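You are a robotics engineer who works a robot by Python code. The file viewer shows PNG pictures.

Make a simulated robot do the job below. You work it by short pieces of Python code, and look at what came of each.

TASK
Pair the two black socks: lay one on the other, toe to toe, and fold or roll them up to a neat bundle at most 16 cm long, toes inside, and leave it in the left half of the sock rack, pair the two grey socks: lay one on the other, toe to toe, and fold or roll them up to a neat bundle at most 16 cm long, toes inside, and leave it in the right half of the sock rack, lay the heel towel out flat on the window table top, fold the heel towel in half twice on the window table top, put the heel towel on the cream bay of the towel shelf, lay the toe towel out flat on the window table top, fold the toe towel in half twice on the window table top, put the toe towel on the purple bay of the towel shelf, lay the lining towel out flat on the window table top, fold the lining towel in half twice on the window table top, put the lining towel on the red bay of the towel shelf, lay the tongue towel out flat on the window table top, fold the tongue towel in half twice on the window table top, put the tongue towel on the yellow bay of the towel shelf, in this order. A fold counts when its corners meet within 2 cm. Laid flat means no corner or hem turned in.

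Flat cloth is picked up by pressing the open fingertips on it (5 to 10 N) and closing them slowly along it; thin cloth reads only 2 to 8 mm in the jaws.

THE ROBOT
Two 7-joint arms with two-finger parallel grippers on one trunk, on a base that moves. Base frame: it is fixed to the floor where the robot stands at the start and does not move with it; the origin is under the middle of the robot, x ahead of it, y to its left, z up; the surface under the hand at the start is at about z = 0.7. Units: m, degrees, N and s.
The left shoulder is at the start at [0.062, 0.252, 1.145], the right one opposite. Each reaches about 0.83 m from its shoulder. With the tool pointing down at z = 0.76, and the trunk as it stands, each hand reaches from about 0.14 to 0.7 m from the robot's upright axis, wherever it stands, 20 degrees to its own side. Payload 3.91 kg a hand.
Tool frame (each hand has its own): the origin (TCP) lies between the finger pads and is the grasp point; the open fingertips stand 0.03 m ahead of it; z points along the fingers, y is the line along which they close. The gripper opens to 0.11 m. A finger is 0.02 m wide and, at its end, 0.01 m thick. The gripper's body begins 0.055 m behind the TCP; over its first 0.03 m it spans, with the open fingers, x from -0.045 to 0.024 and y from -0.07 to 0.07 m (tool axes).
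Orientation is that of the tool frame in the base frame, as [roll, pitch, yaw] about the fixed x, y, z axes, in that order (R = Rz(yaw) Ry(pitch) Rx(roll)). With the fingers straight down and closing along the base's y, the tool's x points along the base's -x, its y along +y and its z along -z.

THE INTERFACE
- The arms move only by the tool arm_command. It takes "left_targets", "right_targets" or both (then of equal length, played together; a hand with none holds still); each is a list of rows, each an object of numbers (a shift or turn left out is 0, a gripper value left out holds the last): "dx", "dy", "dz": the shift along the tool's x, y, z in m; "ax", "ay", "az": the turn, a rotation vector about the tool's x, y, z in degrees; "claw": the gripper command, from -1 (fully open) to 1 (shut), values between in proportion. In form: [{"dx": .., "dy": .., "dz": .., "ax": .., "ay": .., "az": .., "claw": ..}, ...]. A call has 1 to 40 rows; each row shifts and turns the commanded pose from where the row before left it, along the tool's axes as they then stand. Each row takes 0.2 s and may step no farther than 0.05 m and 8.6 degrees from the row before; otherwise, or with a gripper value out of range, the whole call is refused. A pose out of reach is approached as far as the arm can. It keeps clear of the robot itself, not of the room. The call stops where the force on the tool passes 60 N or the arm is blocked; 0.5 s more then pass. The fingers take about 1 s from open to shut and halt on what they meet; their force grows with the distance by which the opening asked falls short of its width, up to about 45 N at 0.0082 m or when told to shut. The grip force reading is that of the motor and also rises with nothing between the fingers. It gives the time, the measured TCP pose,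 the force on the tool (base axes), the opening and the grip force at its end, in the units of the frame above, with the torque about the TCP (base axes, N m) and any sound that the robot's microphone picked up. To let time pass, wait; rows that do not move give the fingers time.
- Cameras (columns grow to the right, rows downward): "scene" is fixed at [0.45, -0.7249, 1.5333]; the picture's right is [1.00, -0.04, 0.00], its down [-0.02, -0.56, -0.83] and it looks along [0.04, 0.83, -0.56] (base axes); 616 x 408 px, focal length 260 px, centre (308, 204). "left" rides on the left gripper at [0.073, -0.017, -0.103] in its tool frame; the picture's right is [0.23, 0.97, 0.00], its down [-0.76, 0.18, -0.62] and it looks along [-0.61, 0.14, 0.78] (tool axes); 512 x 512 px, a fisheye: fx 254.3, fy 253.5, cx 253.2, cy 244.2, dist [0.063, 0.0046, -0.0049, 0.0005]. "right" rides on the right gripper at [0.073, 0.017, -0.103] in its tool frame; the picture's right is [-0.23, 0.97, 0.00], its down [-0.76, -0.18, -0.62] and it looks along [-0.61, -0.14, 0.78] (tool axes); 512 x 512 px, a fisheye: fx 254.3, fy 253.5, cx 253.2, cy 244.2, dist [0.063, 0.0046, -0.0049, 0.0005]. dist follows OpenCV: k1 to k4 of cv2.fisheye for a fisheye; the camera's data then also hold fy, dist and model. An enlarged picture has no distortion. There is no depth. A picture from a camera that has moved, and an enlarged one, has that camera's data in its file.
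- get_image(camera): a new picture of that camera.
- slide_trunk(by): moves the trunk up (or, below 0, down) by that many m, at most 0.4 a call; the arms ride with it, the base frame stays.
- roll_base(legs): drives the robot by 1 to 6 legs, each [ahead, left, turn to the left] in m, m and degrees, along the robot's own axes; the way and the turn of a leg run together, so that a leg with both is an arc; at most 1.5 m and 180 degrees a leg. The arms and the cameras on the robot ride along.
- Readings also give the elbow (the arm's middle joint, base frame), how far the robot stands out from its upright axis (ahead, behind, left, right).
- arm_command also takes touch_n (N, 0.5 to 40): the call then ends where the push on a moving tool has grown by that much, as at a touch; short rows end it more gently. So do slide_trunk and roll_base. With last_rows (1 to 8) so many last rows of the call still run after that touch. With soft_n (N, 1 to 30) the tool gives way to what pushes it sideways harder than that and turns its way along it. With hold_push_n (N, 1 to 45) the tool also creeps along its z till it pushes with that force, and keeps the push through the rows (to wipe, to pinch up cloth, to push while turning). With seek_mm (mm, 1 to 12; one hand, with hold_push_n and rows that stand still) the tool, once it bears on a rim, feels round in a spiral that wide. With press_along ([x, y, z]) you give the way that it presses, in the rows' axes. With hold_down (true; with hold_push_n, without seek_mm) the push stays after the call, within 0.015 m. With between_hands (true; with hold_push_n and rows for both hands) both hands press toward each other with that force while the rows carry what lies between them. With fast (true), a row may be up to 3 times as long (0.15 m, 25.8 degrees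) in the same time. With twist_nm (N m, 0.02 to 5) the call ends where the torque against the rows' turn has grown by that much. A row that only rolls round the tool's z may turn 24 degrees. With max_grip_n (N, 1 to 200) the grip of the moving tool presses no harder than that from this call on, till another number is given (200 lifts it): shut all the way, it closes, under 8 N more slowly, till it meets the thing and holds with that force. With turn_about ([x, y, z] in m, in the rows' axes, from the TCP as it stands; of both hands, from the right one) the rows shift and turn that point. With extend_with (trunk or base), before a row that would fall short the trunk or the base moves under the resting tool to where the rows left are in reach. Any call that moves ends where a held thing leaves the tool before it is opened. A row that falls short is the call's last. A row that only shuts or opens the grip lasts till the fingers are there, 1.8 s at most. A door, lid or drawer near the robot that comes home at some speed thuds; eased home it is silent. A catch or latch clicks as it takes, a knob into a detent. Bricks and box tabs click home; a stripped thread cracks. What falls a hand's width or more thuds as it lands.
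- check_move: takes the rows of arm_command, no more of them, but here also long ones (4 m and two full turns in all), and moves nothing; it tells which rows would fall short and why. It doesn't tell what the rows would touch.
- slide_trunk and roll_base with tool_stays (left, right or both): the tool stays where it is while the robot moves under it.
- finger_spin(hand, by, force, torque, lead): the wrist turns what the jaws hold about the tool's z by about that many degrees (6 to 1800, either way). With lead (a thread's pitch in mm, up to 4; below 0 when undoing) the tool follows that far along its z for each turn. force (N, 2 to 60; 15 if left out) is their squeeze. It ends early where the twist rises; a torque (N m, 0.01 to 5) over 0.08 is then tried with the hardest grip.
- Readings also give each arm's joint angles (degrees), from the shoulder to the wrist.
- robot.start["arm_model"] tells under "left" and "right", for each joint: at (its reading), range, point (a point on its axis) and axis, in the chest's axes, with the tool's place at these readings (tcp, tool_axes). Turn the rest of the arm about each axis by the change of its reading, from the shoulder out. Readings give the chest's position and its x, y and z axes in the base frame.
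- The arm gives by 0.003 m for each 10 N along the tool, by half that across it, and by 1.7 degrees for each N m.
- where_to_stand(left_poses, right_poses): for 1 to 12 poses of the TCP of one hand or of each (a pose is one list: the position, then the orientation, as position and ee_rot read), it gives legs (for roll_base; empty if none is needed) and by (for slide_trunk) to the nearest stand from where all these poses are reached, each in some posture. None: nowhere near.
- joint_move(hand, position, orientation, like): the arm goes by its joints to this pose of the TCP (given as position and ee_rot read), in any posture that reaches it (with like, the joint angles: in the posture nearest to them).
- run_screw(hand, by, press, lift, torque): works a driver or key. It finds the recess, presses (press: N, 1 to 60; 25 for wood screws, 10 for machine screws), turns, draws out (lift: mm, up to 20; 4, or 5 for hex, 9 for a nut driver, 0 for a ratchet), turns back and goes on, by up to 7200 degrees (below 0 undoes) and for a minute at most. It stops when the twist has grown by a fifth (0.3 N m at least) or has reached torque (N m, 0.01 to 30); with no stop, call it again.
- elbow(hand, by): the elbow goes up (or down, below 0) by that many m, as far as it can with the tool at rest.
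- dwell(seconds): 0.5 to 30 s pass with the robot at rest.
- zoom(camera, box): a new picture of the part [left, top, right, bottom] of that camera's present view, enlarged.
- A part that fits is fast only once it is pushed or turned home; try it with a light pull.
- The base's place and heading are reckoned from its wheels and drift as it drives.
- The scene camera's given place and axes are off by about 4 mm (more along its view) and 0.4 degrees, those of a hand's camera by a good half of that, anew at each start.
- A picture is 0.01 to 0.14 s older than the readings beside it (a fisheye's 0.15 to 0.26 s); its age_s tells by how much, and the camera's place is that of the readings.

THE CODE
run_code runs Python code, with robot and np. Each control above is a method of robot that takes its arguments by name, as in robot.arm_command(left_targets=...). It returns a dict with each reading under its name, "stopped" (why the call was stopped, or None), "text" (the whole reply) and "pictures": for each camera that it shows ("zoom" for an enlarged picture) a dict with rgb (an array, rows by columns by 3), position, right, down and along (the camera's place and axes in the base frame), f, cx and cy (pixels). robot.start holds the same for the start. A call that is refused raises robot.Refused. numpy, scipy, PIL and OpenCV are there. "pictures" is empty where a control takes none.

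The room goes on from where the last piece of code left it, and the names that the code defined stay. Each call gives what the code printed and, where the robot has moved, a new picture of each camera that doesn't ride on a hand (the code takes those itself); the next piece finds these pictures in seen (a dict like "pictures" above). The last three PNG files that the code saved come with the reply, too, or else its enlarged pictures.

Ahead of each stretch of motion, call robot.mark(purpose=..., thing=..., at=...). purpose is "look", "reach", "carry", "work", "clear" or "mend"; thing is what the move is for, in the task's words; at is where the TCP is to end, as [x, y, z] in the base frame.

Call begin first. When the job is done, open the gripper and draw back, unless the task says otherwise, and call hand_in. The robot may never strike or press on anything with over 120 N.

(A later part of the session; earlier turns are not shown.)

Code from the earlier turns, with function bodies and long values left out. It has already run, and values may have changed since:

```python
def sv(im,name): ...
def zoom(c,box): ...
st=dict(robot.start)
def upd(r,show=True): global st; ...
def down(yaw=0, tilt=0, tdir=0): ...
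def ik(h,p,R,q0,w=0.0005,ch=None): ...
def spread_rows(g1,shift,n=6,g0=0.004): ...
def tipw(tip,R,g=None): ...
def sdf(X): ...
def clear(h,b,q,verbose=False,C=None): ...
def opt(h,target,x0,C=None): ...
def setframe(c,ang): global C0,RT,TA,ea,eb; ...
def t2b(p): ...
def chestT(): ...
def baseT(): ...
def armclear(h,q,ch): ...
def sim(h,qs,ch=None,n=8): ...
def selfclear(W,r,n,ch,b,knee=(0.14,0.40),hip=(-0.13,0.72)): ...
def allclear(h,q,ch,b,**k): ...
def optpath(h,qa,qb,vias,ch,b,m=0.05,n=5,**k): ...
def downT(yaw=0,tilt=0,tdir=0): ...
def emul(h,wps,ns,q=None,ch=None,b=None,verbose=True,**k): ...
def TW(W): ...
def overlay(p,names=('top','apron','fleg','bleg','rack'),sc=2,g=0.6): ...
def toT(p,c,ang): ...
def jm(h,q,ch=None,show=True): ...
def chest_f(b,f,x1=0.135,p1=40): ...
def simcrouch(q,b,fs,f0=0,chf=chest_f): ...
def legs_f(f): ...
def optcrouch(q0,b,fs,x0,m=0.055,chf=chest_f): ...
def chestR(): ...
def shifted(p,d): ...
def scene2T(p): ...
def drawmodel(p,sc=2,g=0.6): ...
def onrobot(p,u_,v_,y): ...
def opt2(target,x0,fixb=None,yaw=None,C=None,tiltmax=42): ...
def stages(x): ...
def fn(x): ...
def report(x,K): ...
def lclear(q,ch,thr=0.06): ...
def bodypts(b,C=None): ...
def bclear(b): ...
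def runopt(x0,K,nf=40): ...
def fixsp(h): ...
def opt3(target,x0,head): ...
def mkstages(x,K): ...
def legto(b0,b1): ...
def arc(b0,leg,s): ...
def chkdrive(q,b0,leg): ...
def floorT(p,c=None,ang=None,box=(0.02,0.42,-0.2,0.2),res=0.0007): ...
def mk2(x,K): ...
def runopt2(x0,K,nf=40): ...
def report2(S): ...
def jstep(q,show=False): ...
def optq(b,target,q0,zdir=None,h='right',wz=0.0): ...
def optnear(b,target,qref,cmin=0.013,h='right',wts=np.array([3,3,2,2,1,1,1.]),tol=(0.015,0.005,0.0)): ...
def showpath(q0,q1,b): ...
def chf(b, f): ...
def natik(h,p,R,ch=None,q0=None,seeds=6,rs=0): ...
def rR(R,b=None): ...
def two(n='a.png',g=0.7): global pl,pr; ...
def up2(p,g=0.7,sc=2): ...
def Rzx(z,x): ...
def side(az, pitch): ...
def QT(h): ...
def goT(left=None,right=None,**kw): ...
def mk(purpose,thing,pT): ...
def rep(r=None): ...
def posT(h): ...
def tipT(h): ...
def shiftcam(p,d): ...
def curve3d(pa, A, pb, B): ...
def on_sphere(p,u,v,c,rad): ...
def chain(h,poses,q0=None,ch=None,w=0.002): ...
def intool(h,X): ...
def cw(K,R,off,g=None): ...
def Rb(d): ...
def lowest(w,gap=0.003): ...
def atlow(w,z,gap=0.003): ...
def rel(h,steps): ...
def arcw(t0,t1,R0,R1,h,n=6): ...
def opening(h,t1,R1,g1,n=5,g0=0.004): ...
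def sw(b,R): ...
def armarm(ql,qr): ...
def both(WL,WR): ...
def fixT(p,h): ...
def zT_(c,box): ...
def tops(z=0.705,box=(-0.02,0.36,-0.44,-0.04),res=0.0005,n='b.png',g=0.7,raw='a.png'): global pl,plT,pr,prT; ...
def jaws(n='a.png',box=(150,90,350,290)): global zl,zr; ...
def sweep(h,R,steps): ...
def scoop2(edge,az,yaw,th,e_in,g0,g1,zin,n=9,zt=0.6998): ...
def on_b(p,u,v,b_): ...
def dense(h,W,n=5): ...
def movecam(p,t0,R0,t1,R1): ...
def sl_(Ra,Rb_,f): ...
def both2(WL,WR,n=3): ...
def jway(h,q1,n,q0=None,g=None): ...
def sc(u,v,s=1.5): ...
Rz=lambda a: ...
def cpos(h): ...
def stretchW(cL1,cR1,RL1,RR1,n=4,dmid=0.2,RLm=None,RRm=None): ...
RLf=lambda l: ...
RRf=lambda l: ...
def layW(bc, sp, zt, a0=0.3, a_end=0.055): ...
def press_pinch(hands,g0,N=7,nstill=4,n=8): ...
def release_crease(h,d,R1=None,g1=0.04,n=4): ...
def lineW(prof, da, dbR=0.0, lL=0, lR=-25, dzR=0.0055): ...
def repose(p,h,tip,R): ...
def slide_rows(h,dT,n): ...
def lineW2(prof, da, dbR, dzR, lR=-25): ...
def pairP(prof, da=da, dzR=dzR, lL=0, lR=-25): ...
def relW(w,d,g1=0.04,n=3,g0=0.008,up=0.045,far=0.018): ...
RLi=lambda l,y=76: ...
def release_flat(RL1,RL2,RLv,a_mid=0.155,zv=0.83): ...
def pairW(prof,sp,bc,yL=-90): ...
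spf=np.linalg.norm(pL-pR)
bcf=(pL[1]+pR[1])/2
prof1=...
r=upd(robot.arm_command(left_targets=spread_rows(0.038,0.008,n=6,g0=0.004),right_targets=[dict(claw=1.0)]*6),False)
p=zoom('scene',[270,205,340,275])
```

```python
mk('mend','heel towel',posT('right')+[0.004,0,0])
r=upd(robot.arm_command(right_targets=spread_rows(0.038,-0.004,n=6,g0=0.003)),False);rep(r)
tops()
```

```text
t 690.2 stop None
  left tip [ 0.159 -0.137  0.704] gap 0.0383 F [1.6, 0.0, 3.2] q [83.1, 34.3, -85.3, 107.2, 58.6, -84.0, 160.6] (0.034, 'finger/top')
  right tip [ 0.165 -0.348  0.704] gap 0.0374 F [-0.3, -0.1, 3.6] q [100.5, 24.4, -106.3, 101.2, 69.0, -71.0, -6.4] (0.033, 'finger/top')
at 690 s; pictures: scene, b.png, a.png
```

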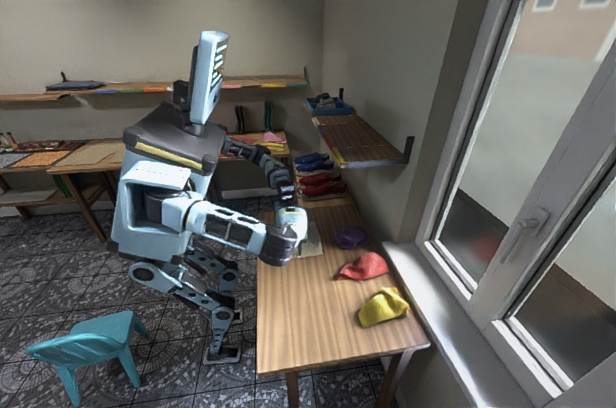

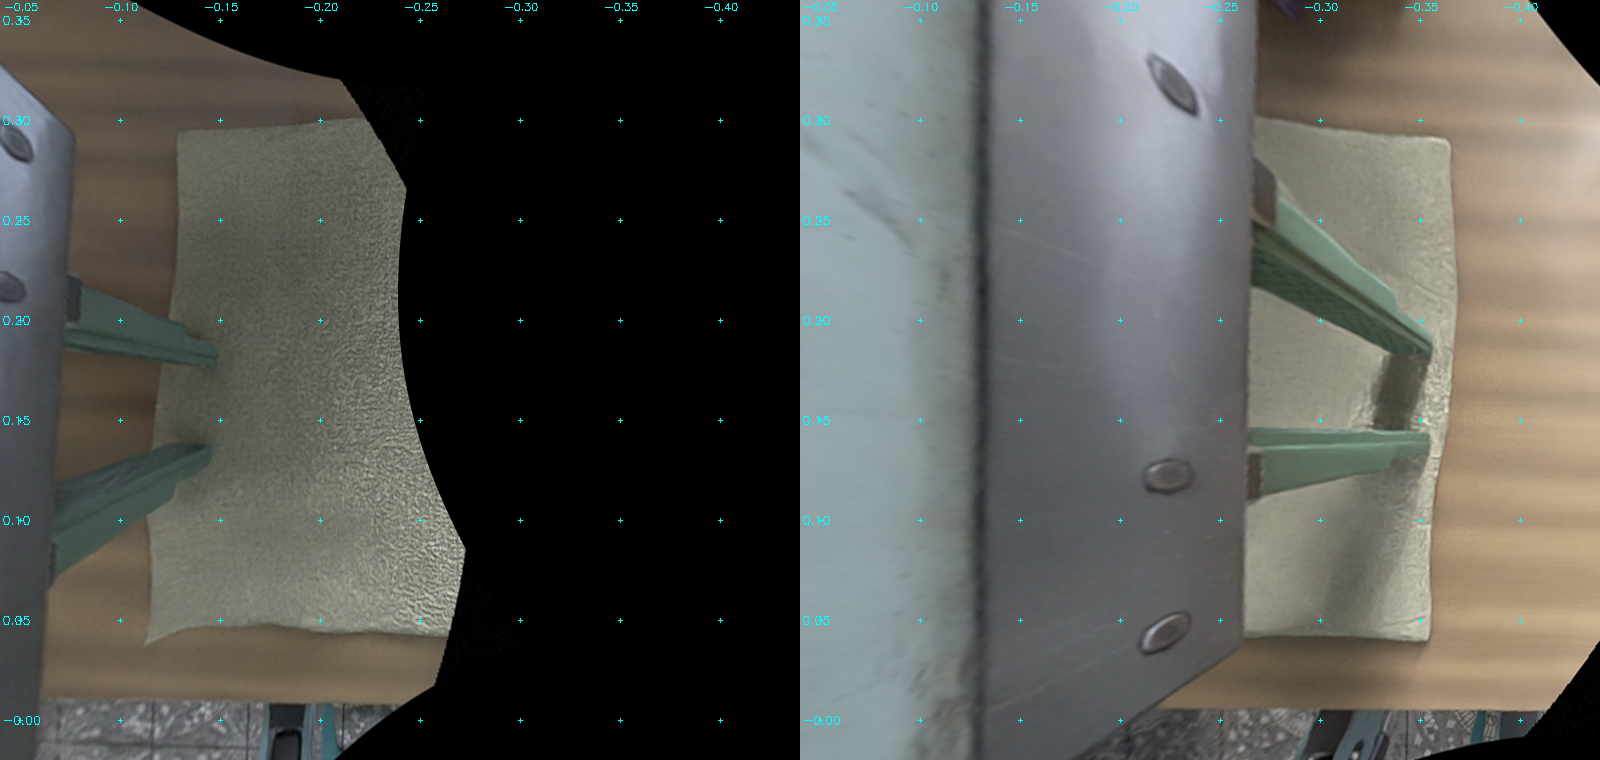

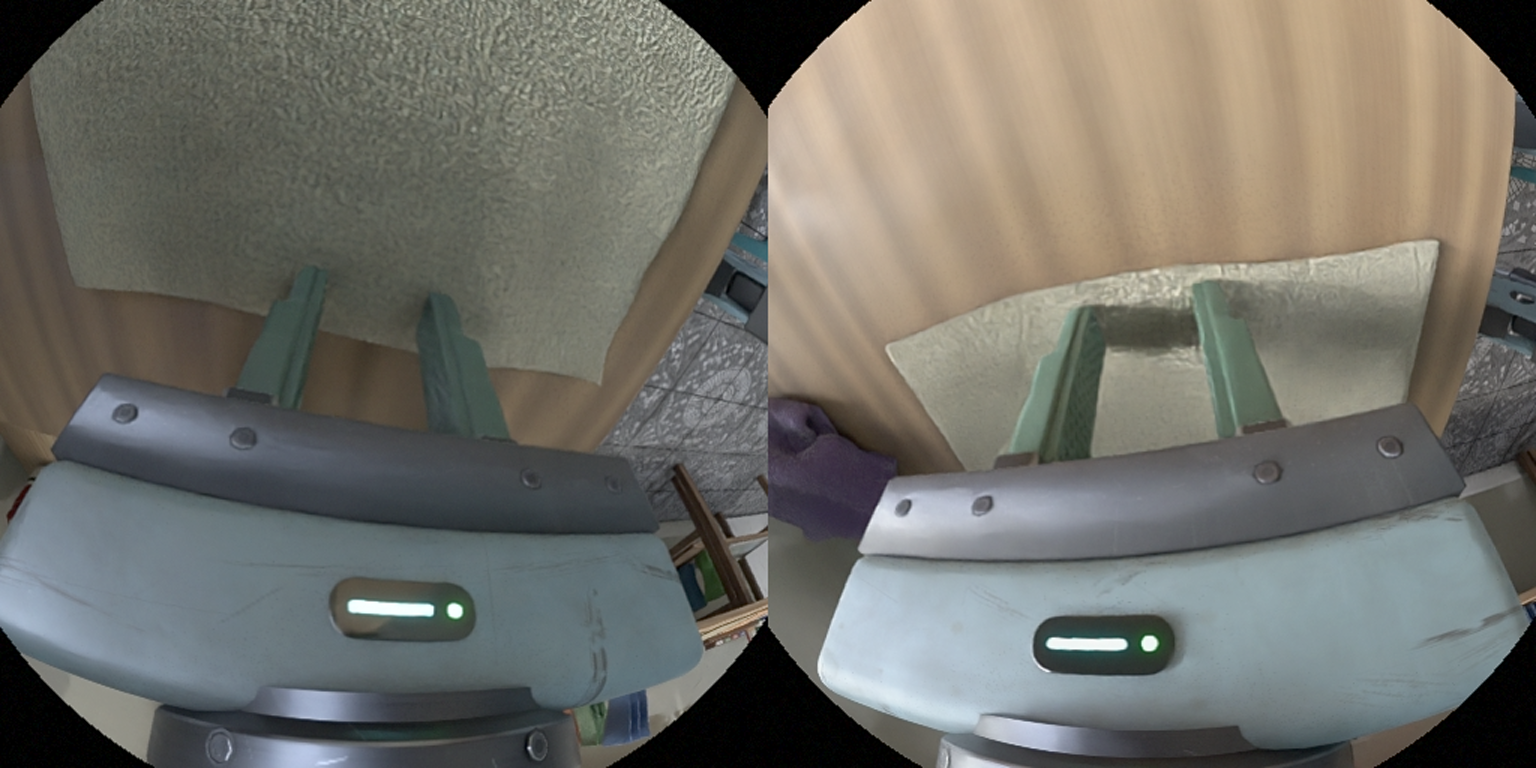

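```python
RLp=down(87);RRp=down(87)
mk('reach','heel towel',(0.171,-0.139,0.7375))
r=goT([tipw((0.162,-0.138,0.711),RLp),tipw((0.170,-0.139,0.711),RLp,0.046),tipw((0.171,-0.139,0.7065),RLp)],
      [tipw((0.165,-0.347,0.711),RRp),tipw((0.162,-0.346,0.711),RRp,0.046),tipw((0.162,-0.346,0.7065),RRp)],ns=[1,2,1],show=False);rep(r)
mk('work','heel towel',(0.171,-0.139,0.735))
r=press_pinch(['left','right'],0.046,N=7,nstill=4,n=9);rep(r)
tops()
```

```text
t 691.4 stop None
  left tip [ 0.172 -0.138  0.706] gap 0.0464 F [-0.5, 0.3, -0.2] q [83.7, 33.1, -84.7, 104.7, 59.2, -84.6, 159.7] (0.035, 'finger/top')
  right tip [ 0.162 -0.347  0.705] gap 0.0457 F [-0.5, -0.6, -0.4] q [100.4, 24.3, -105.8, 101.6, 69.4, -71.5, -5.3] (0.036, 'finger/top')
t 700.8 stop None
  left tip [ 0.173 -0.138  0.704] gap 0.0058 F [0.1, -0.8, 7.1] q [83.2, 32.9, -84.2, 104.1, 59.0, -84.5, 159.3] (0.034, 'finger/top')
  right tip [ 0.163 -0.345  0.704] gap 0.0059 F [1.2, 0.5, 7.9] q [100.0, 24.1, -105.7, 101.0, 69.3, -71.5, -5.9] (0.033, 'finger/top')
at 701 s; pictures: scene, b.png, a.png
```

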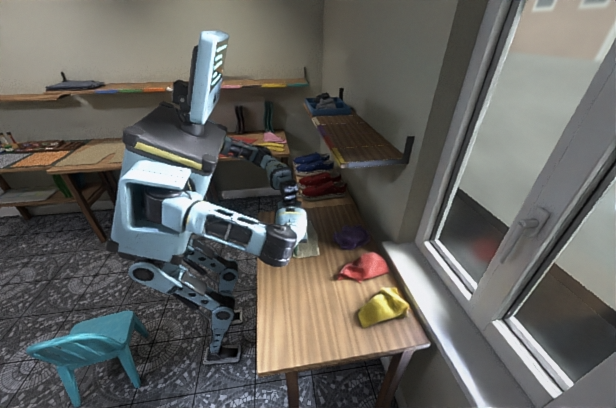

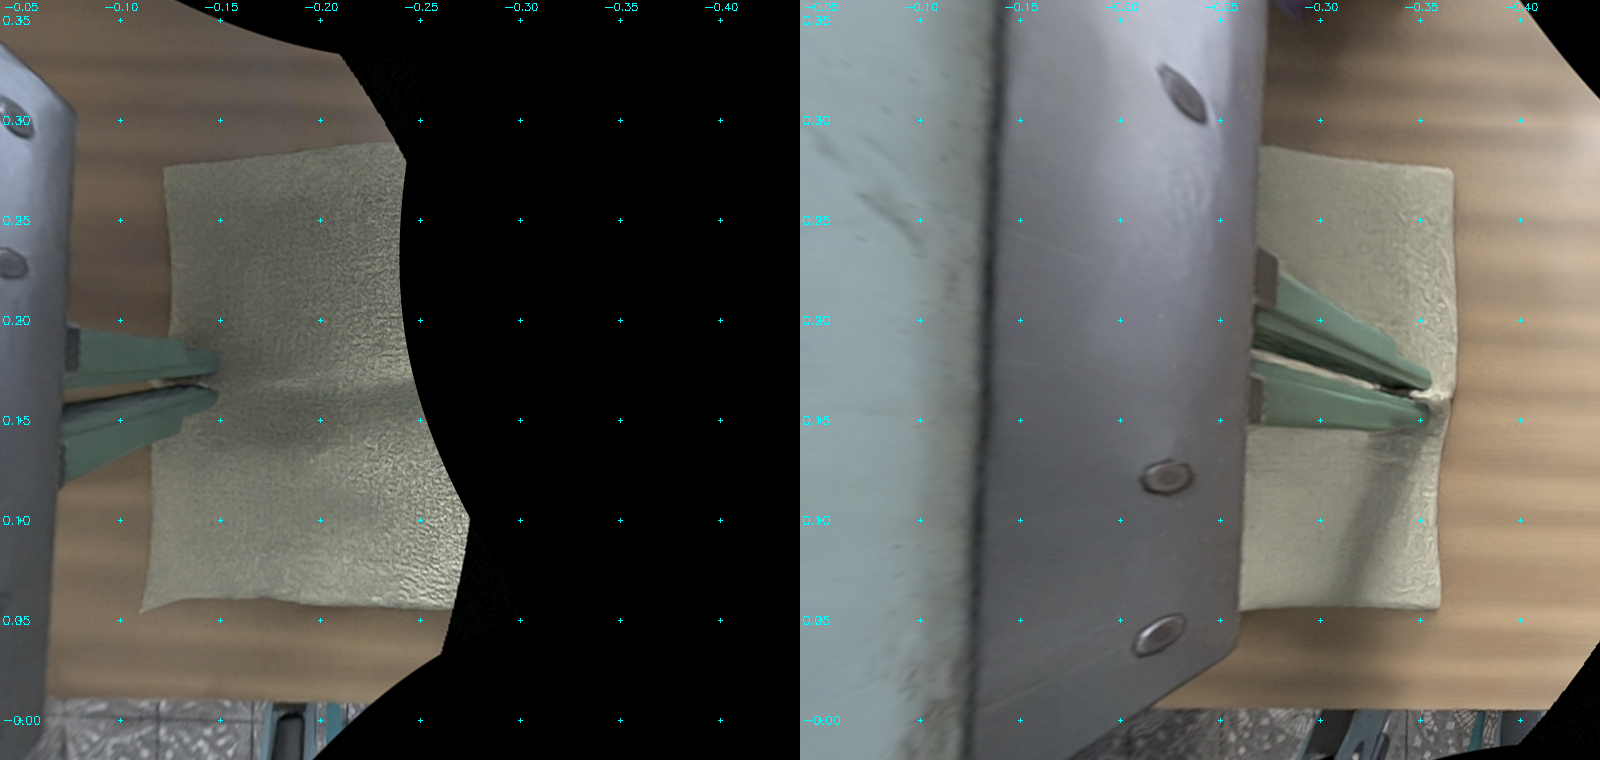

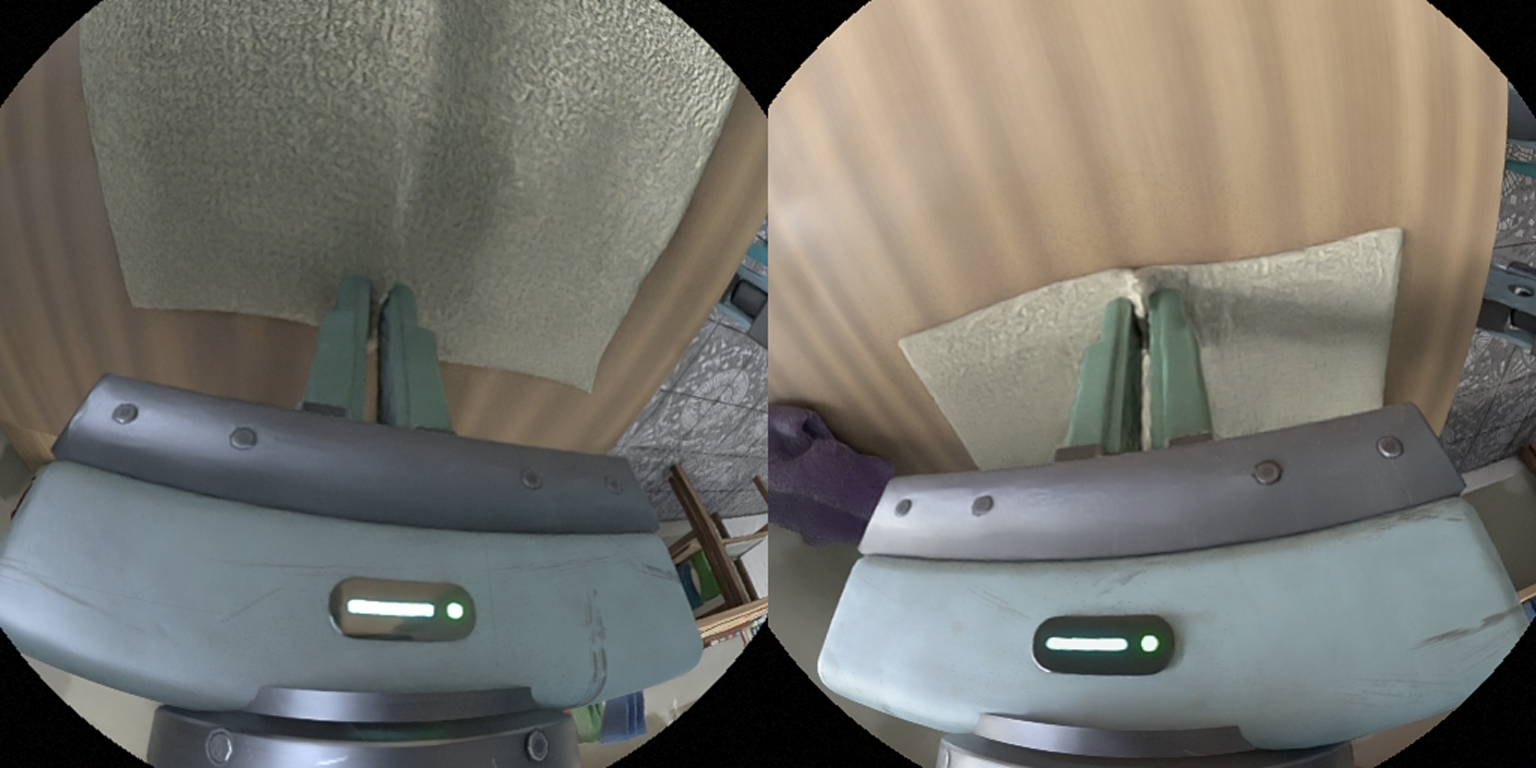

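```python
spf=float(np.linalg.norm((tipT('left')-tipT('right'))[:2]));bcf=-0.2415
prof=[(0.155,0.755,-4,-1.8),(0.09,0.83,-16,0),(-0.02,0.845,-30,0),(-0.03,0.76,-32,0),(0.0,0.724,-32,0),(0.19,0.716,-28,0)]
WL,WR=pairW(prof,spf,bcf,yL=88)
mk('work','heel towel',WL[-1][0])
r=goT(WL,WR,ns=[2,3,3,3,2,6],show=False);rep(r)
tops(0.707)
```

```text
t 705.9 stop None
  left tip [ 0.187 -0.139  0.712] gap 0.0054 F [-0.6, -0.4, -0.2] q [107.9, 18.3, -117.5, 72.1, 114.8, -75.9, 135.4] (0.026, 'finger/top')
  right tip [ 0.189 -0.346  0.712] gap 0.005 F [0.2, -0.6, 0.5] q [97.1, 13.2, -98.2, 65.2, 99.7, -88.1, -39.4] (0.027, 'finger/top')
at 706 s; pictures: scene, b.png, a.png
```

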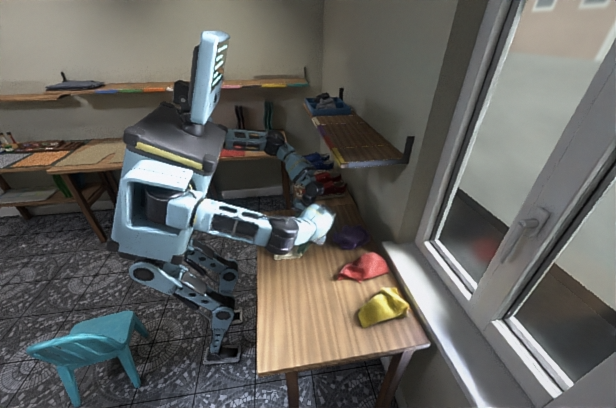

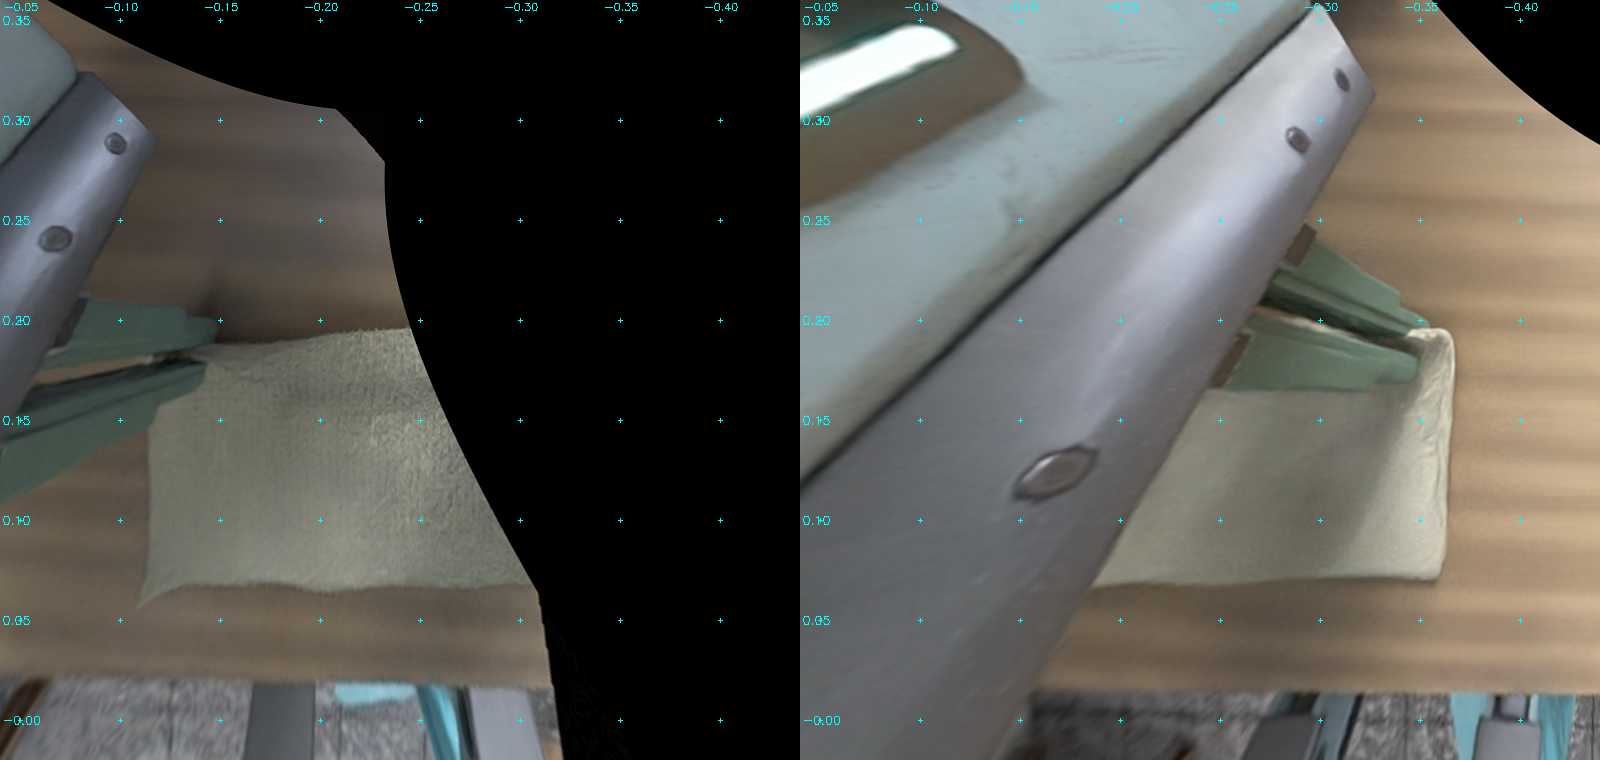

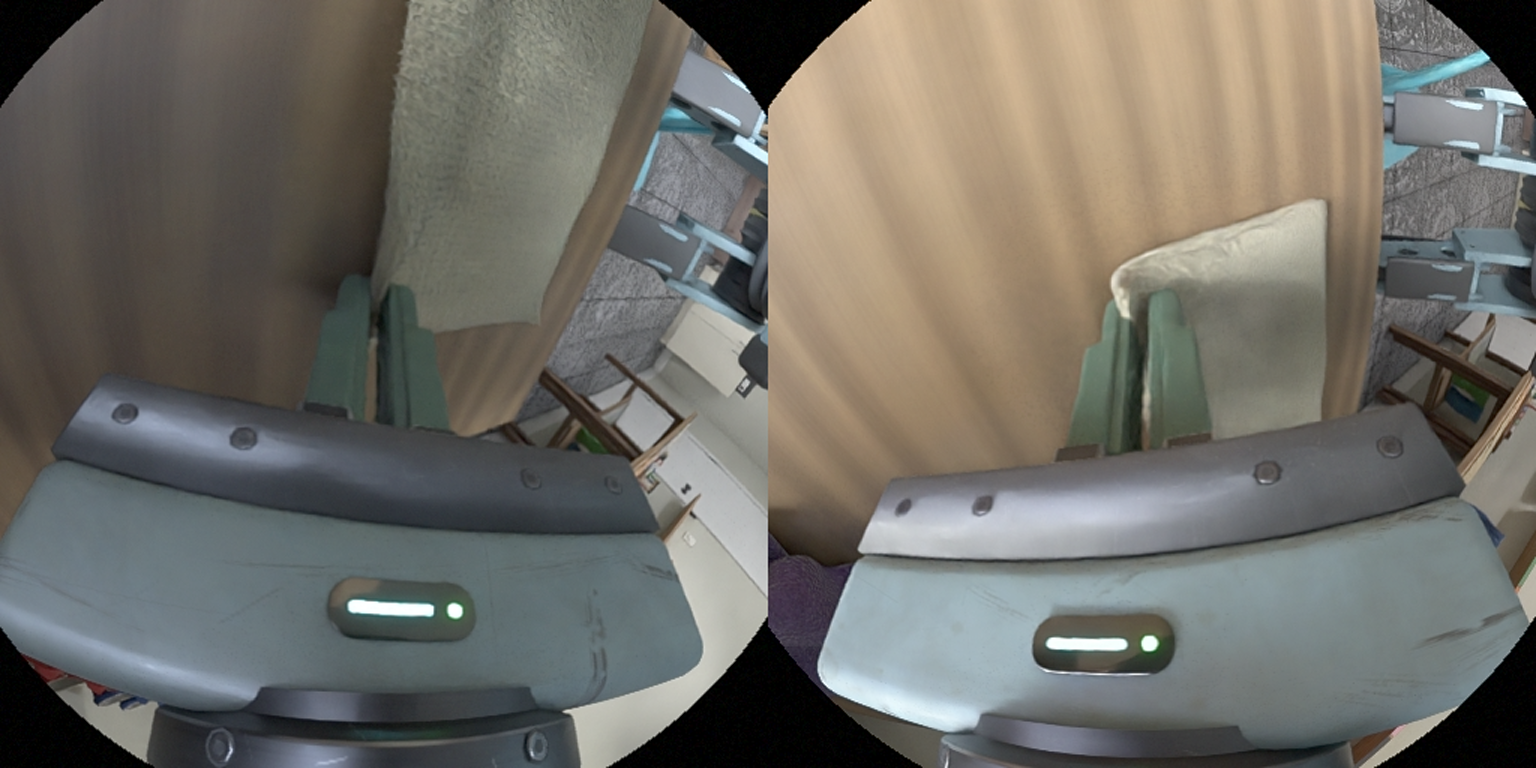

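```python
zl=zT_('left',[310,165,400,255]);zr=zT_('right',[320,100,410,190]);sv(np.hstack([up2(zl,sc=1.5),up2(zr,sc=1.5)]),'a.png')
p=zoom('scene',[262,228,322,278]);sv(up2(p,0.8,2),'b.png')
```

```text
at 706 s; pictures: a.png, b.png
```

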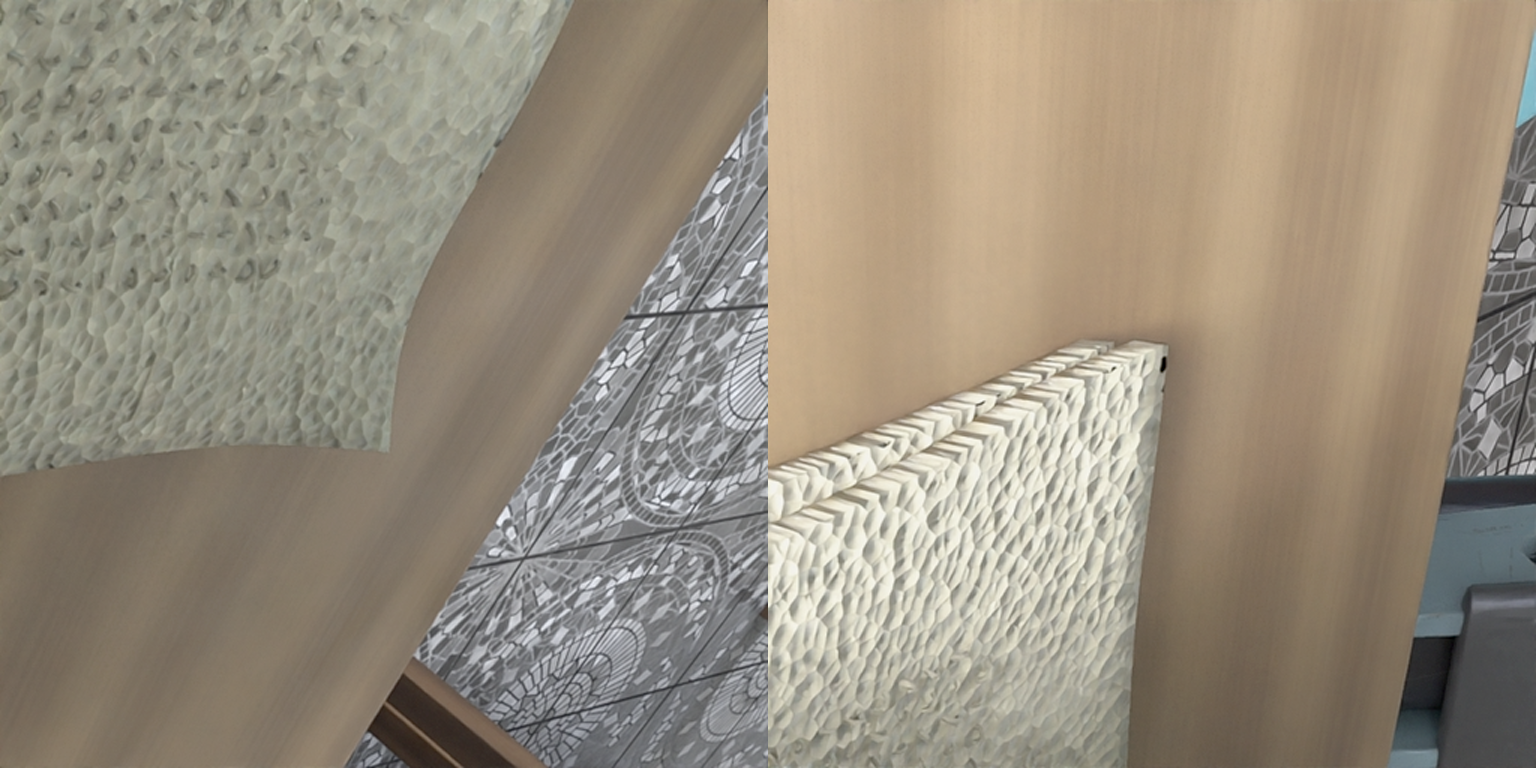

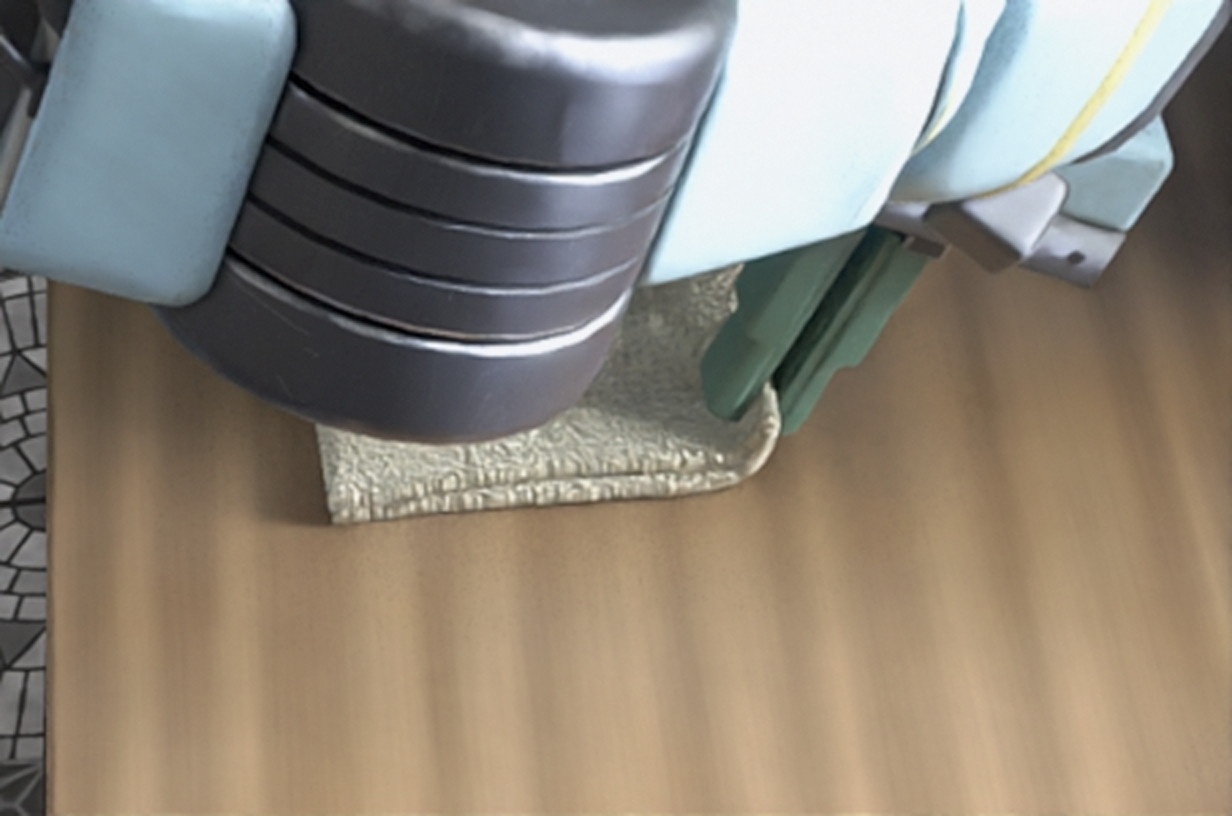

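```python
def curw(h): return (posT(h),QT(h),None)
WL=relW(curw('left'),(1,0,0),g1=0.04,n=3,g0=0.0054,far=0.024);WR=relW(curw('right'),(1,0,0),g1=0.04,n=3,g0=0.005,far=0.024)
bm=-0.238
WL+=[tipw((0.14,-0.17,0.785),Rb(-12)*down(45),0.055),tipw((0.095,bm,0.765),down(0))]
WR+=[tipw((0.20,-0.31,0.785),Rb(-27)*down(135),0.055),tipw((0.167,bm,0.77),Rb(-25)*down(180))]
both2(WL[3:],WR[3:],2)
goT(WL,WR,ns=[1,1,1,1,4,4],check=True)
```

```text
0.0 0.0 (0.066, 'cam', 'wrist') [ 110   18 -116   72  116  -78  135] (0.05, 'finger/top') [ 99  13 -97  64 101 -90 -40] (0.048, 'finger/top')
0.0 0.0 (0.066, 'cam', 'wrist') [ 112   18 -116   70  117  -81  134] (0.066, 'fore/shelf') [101  12 -96  62 102 -93 -41] (0.071, 'finger/top')
0.0 0.0 (0.044, 'cam', 'body') [ 116   22 -115   90  108  -74  128] (0.083, 'fore/shelf') [102  12 -95  66 101 -93 -59] (0.074, 'fore/shelf')
0.0 0.0 (0.043, 'body', 'body') [ 119   25 -115  106   97  -68  123] (0.111, 'finger/top') [102  11 -93  69 101 -94 -78] (0.064, 'fore/shelf')
0.0 0.0 (0.001, 'body', 'body') [ 118   19 -116  111   88  -66  114] (0.102, 'finger/top') [101   7 -93  69  99 -92 -96] (0.078, 'fore/shelf')
0.0 0.0 (0.024, 'body', 'body') [ 118   13 -118  114   79  -64  105] (0.094, 'finger/top') [  99    3  -92   69   97  -91 -115] (0.094, 'fore/shelf')
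[1, 1, 1, 1, 6, 6] every row is in reach
at 706 s; pictures: scene
```

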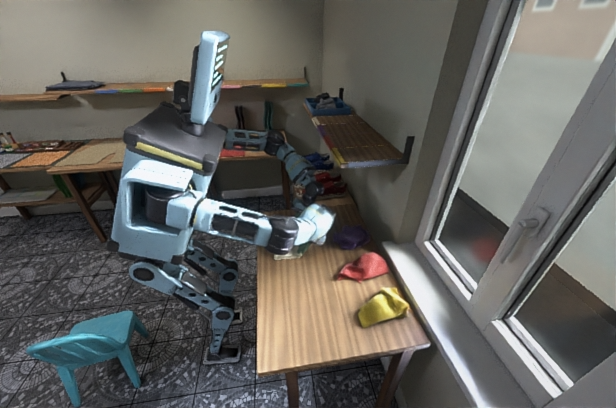

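```python
WL[4]=tipw((0.11,-0.165,0.785),Rb(-6)*down(25),0.055);WR[4]=tipw((0.205,-0.315,0.785),Rb(-27)*down(155),0.055)
def minclear(WL,WR,n=4):
    ql=np.array(st['left_joint angles']);qr=np.array(st['right_joint angles']);ch=chestT()
    DL=dense('left',WL,n) if WL else None;DR=dense('right',WR,n) if WR else None;m=(9,);ml=(9,);mr=(9,);e=0
    for i in range(len(DL or DR)):
        e1=e2=0
        if DL: ql,e1=ik('left',DL[i][0],DL[i][1],ql,ch=ch)
        if DR: qr,e2=ik('right',DR[i][0],DR[i][1],qr,ch=ch)
        m=min(m,armarm(ql,qr)+(i,));ml=min(ml,tuple(armclear('left',ql,ch)[:2])+(i,));mr=min(mr,tuple(armclear('right',qr,ch)[:2])+(i,));e=max(e,e1,e2)
    print('armarm',m,'L',ml,'R',mr,'err',e);return m[0]
if minclear(WL,WR)>0.015:
    mk('clear','heel towel',WL[3][0])
    r=goT(WL,WR,ns=[1,1,1,1,5,4],show=False);rep(r)
    tops(0.707)
```

```text
armarm (0.024, 'body', 'body', 23) L (0.028, 'finger/top', 0) R (0.027, 'finger/top', 0) err 0
t 709.7 stop None
  left tip [ 0.096 -0.236  0.765] gap 0.0547 F [0.0, -0.3, -0.6] q [119.2, 12.3, -119.3, 113.9, 79.3, -63.1, 104.6] (0.095, 'finger/top')
  right tip [ 0.169 -0.238  0.77 ] gap 0.0554 F [0.1, -0.3, -0.2] q [99.4, 2.6, -92.8, 68.5, 97.2, -90.8, -115.1] (0.093, 'fore/shelf')
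at 710 s; pictures: scene, b.png, a.png
```

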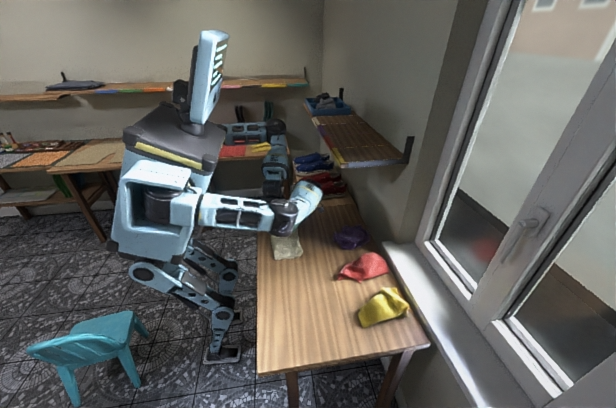

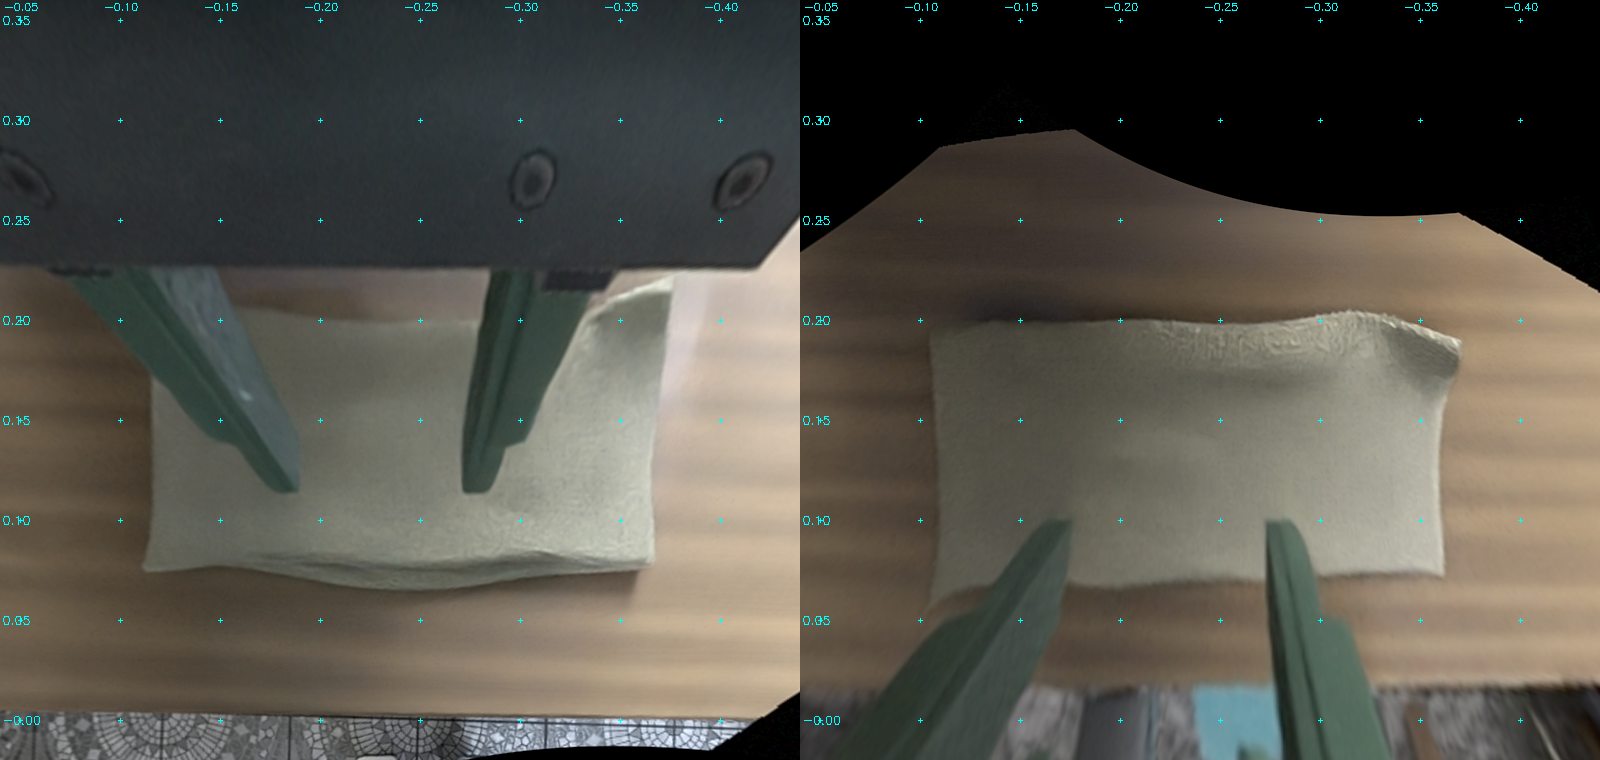

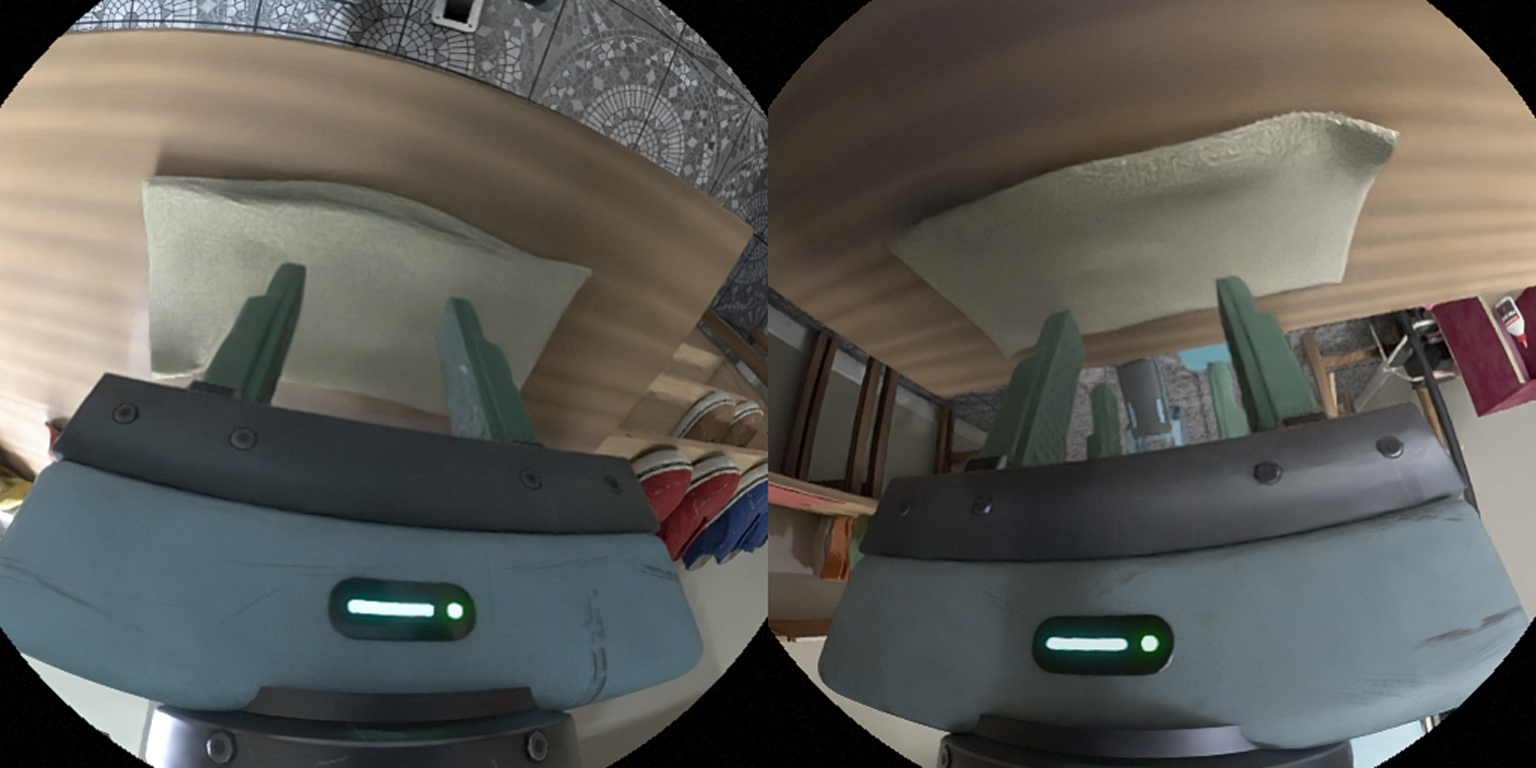

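```python
upd(robot.dwell(seconds=1.5),False)
tops(0.707,raw=None)
z1=zT_('left',[70,85,150,165]);z2=zT_('left',[330,140,410,220]);sv(np.hstack([up2(z1,sc=1.5),up2(z2,sc=1.5)]),'a.png')
p=zoom('scene',[262,222,322,272]);sv(up2(p,0.8,2),'c.png')
```

```text
at 711 s; pictures: scene, b.png, a.png, c.png
```

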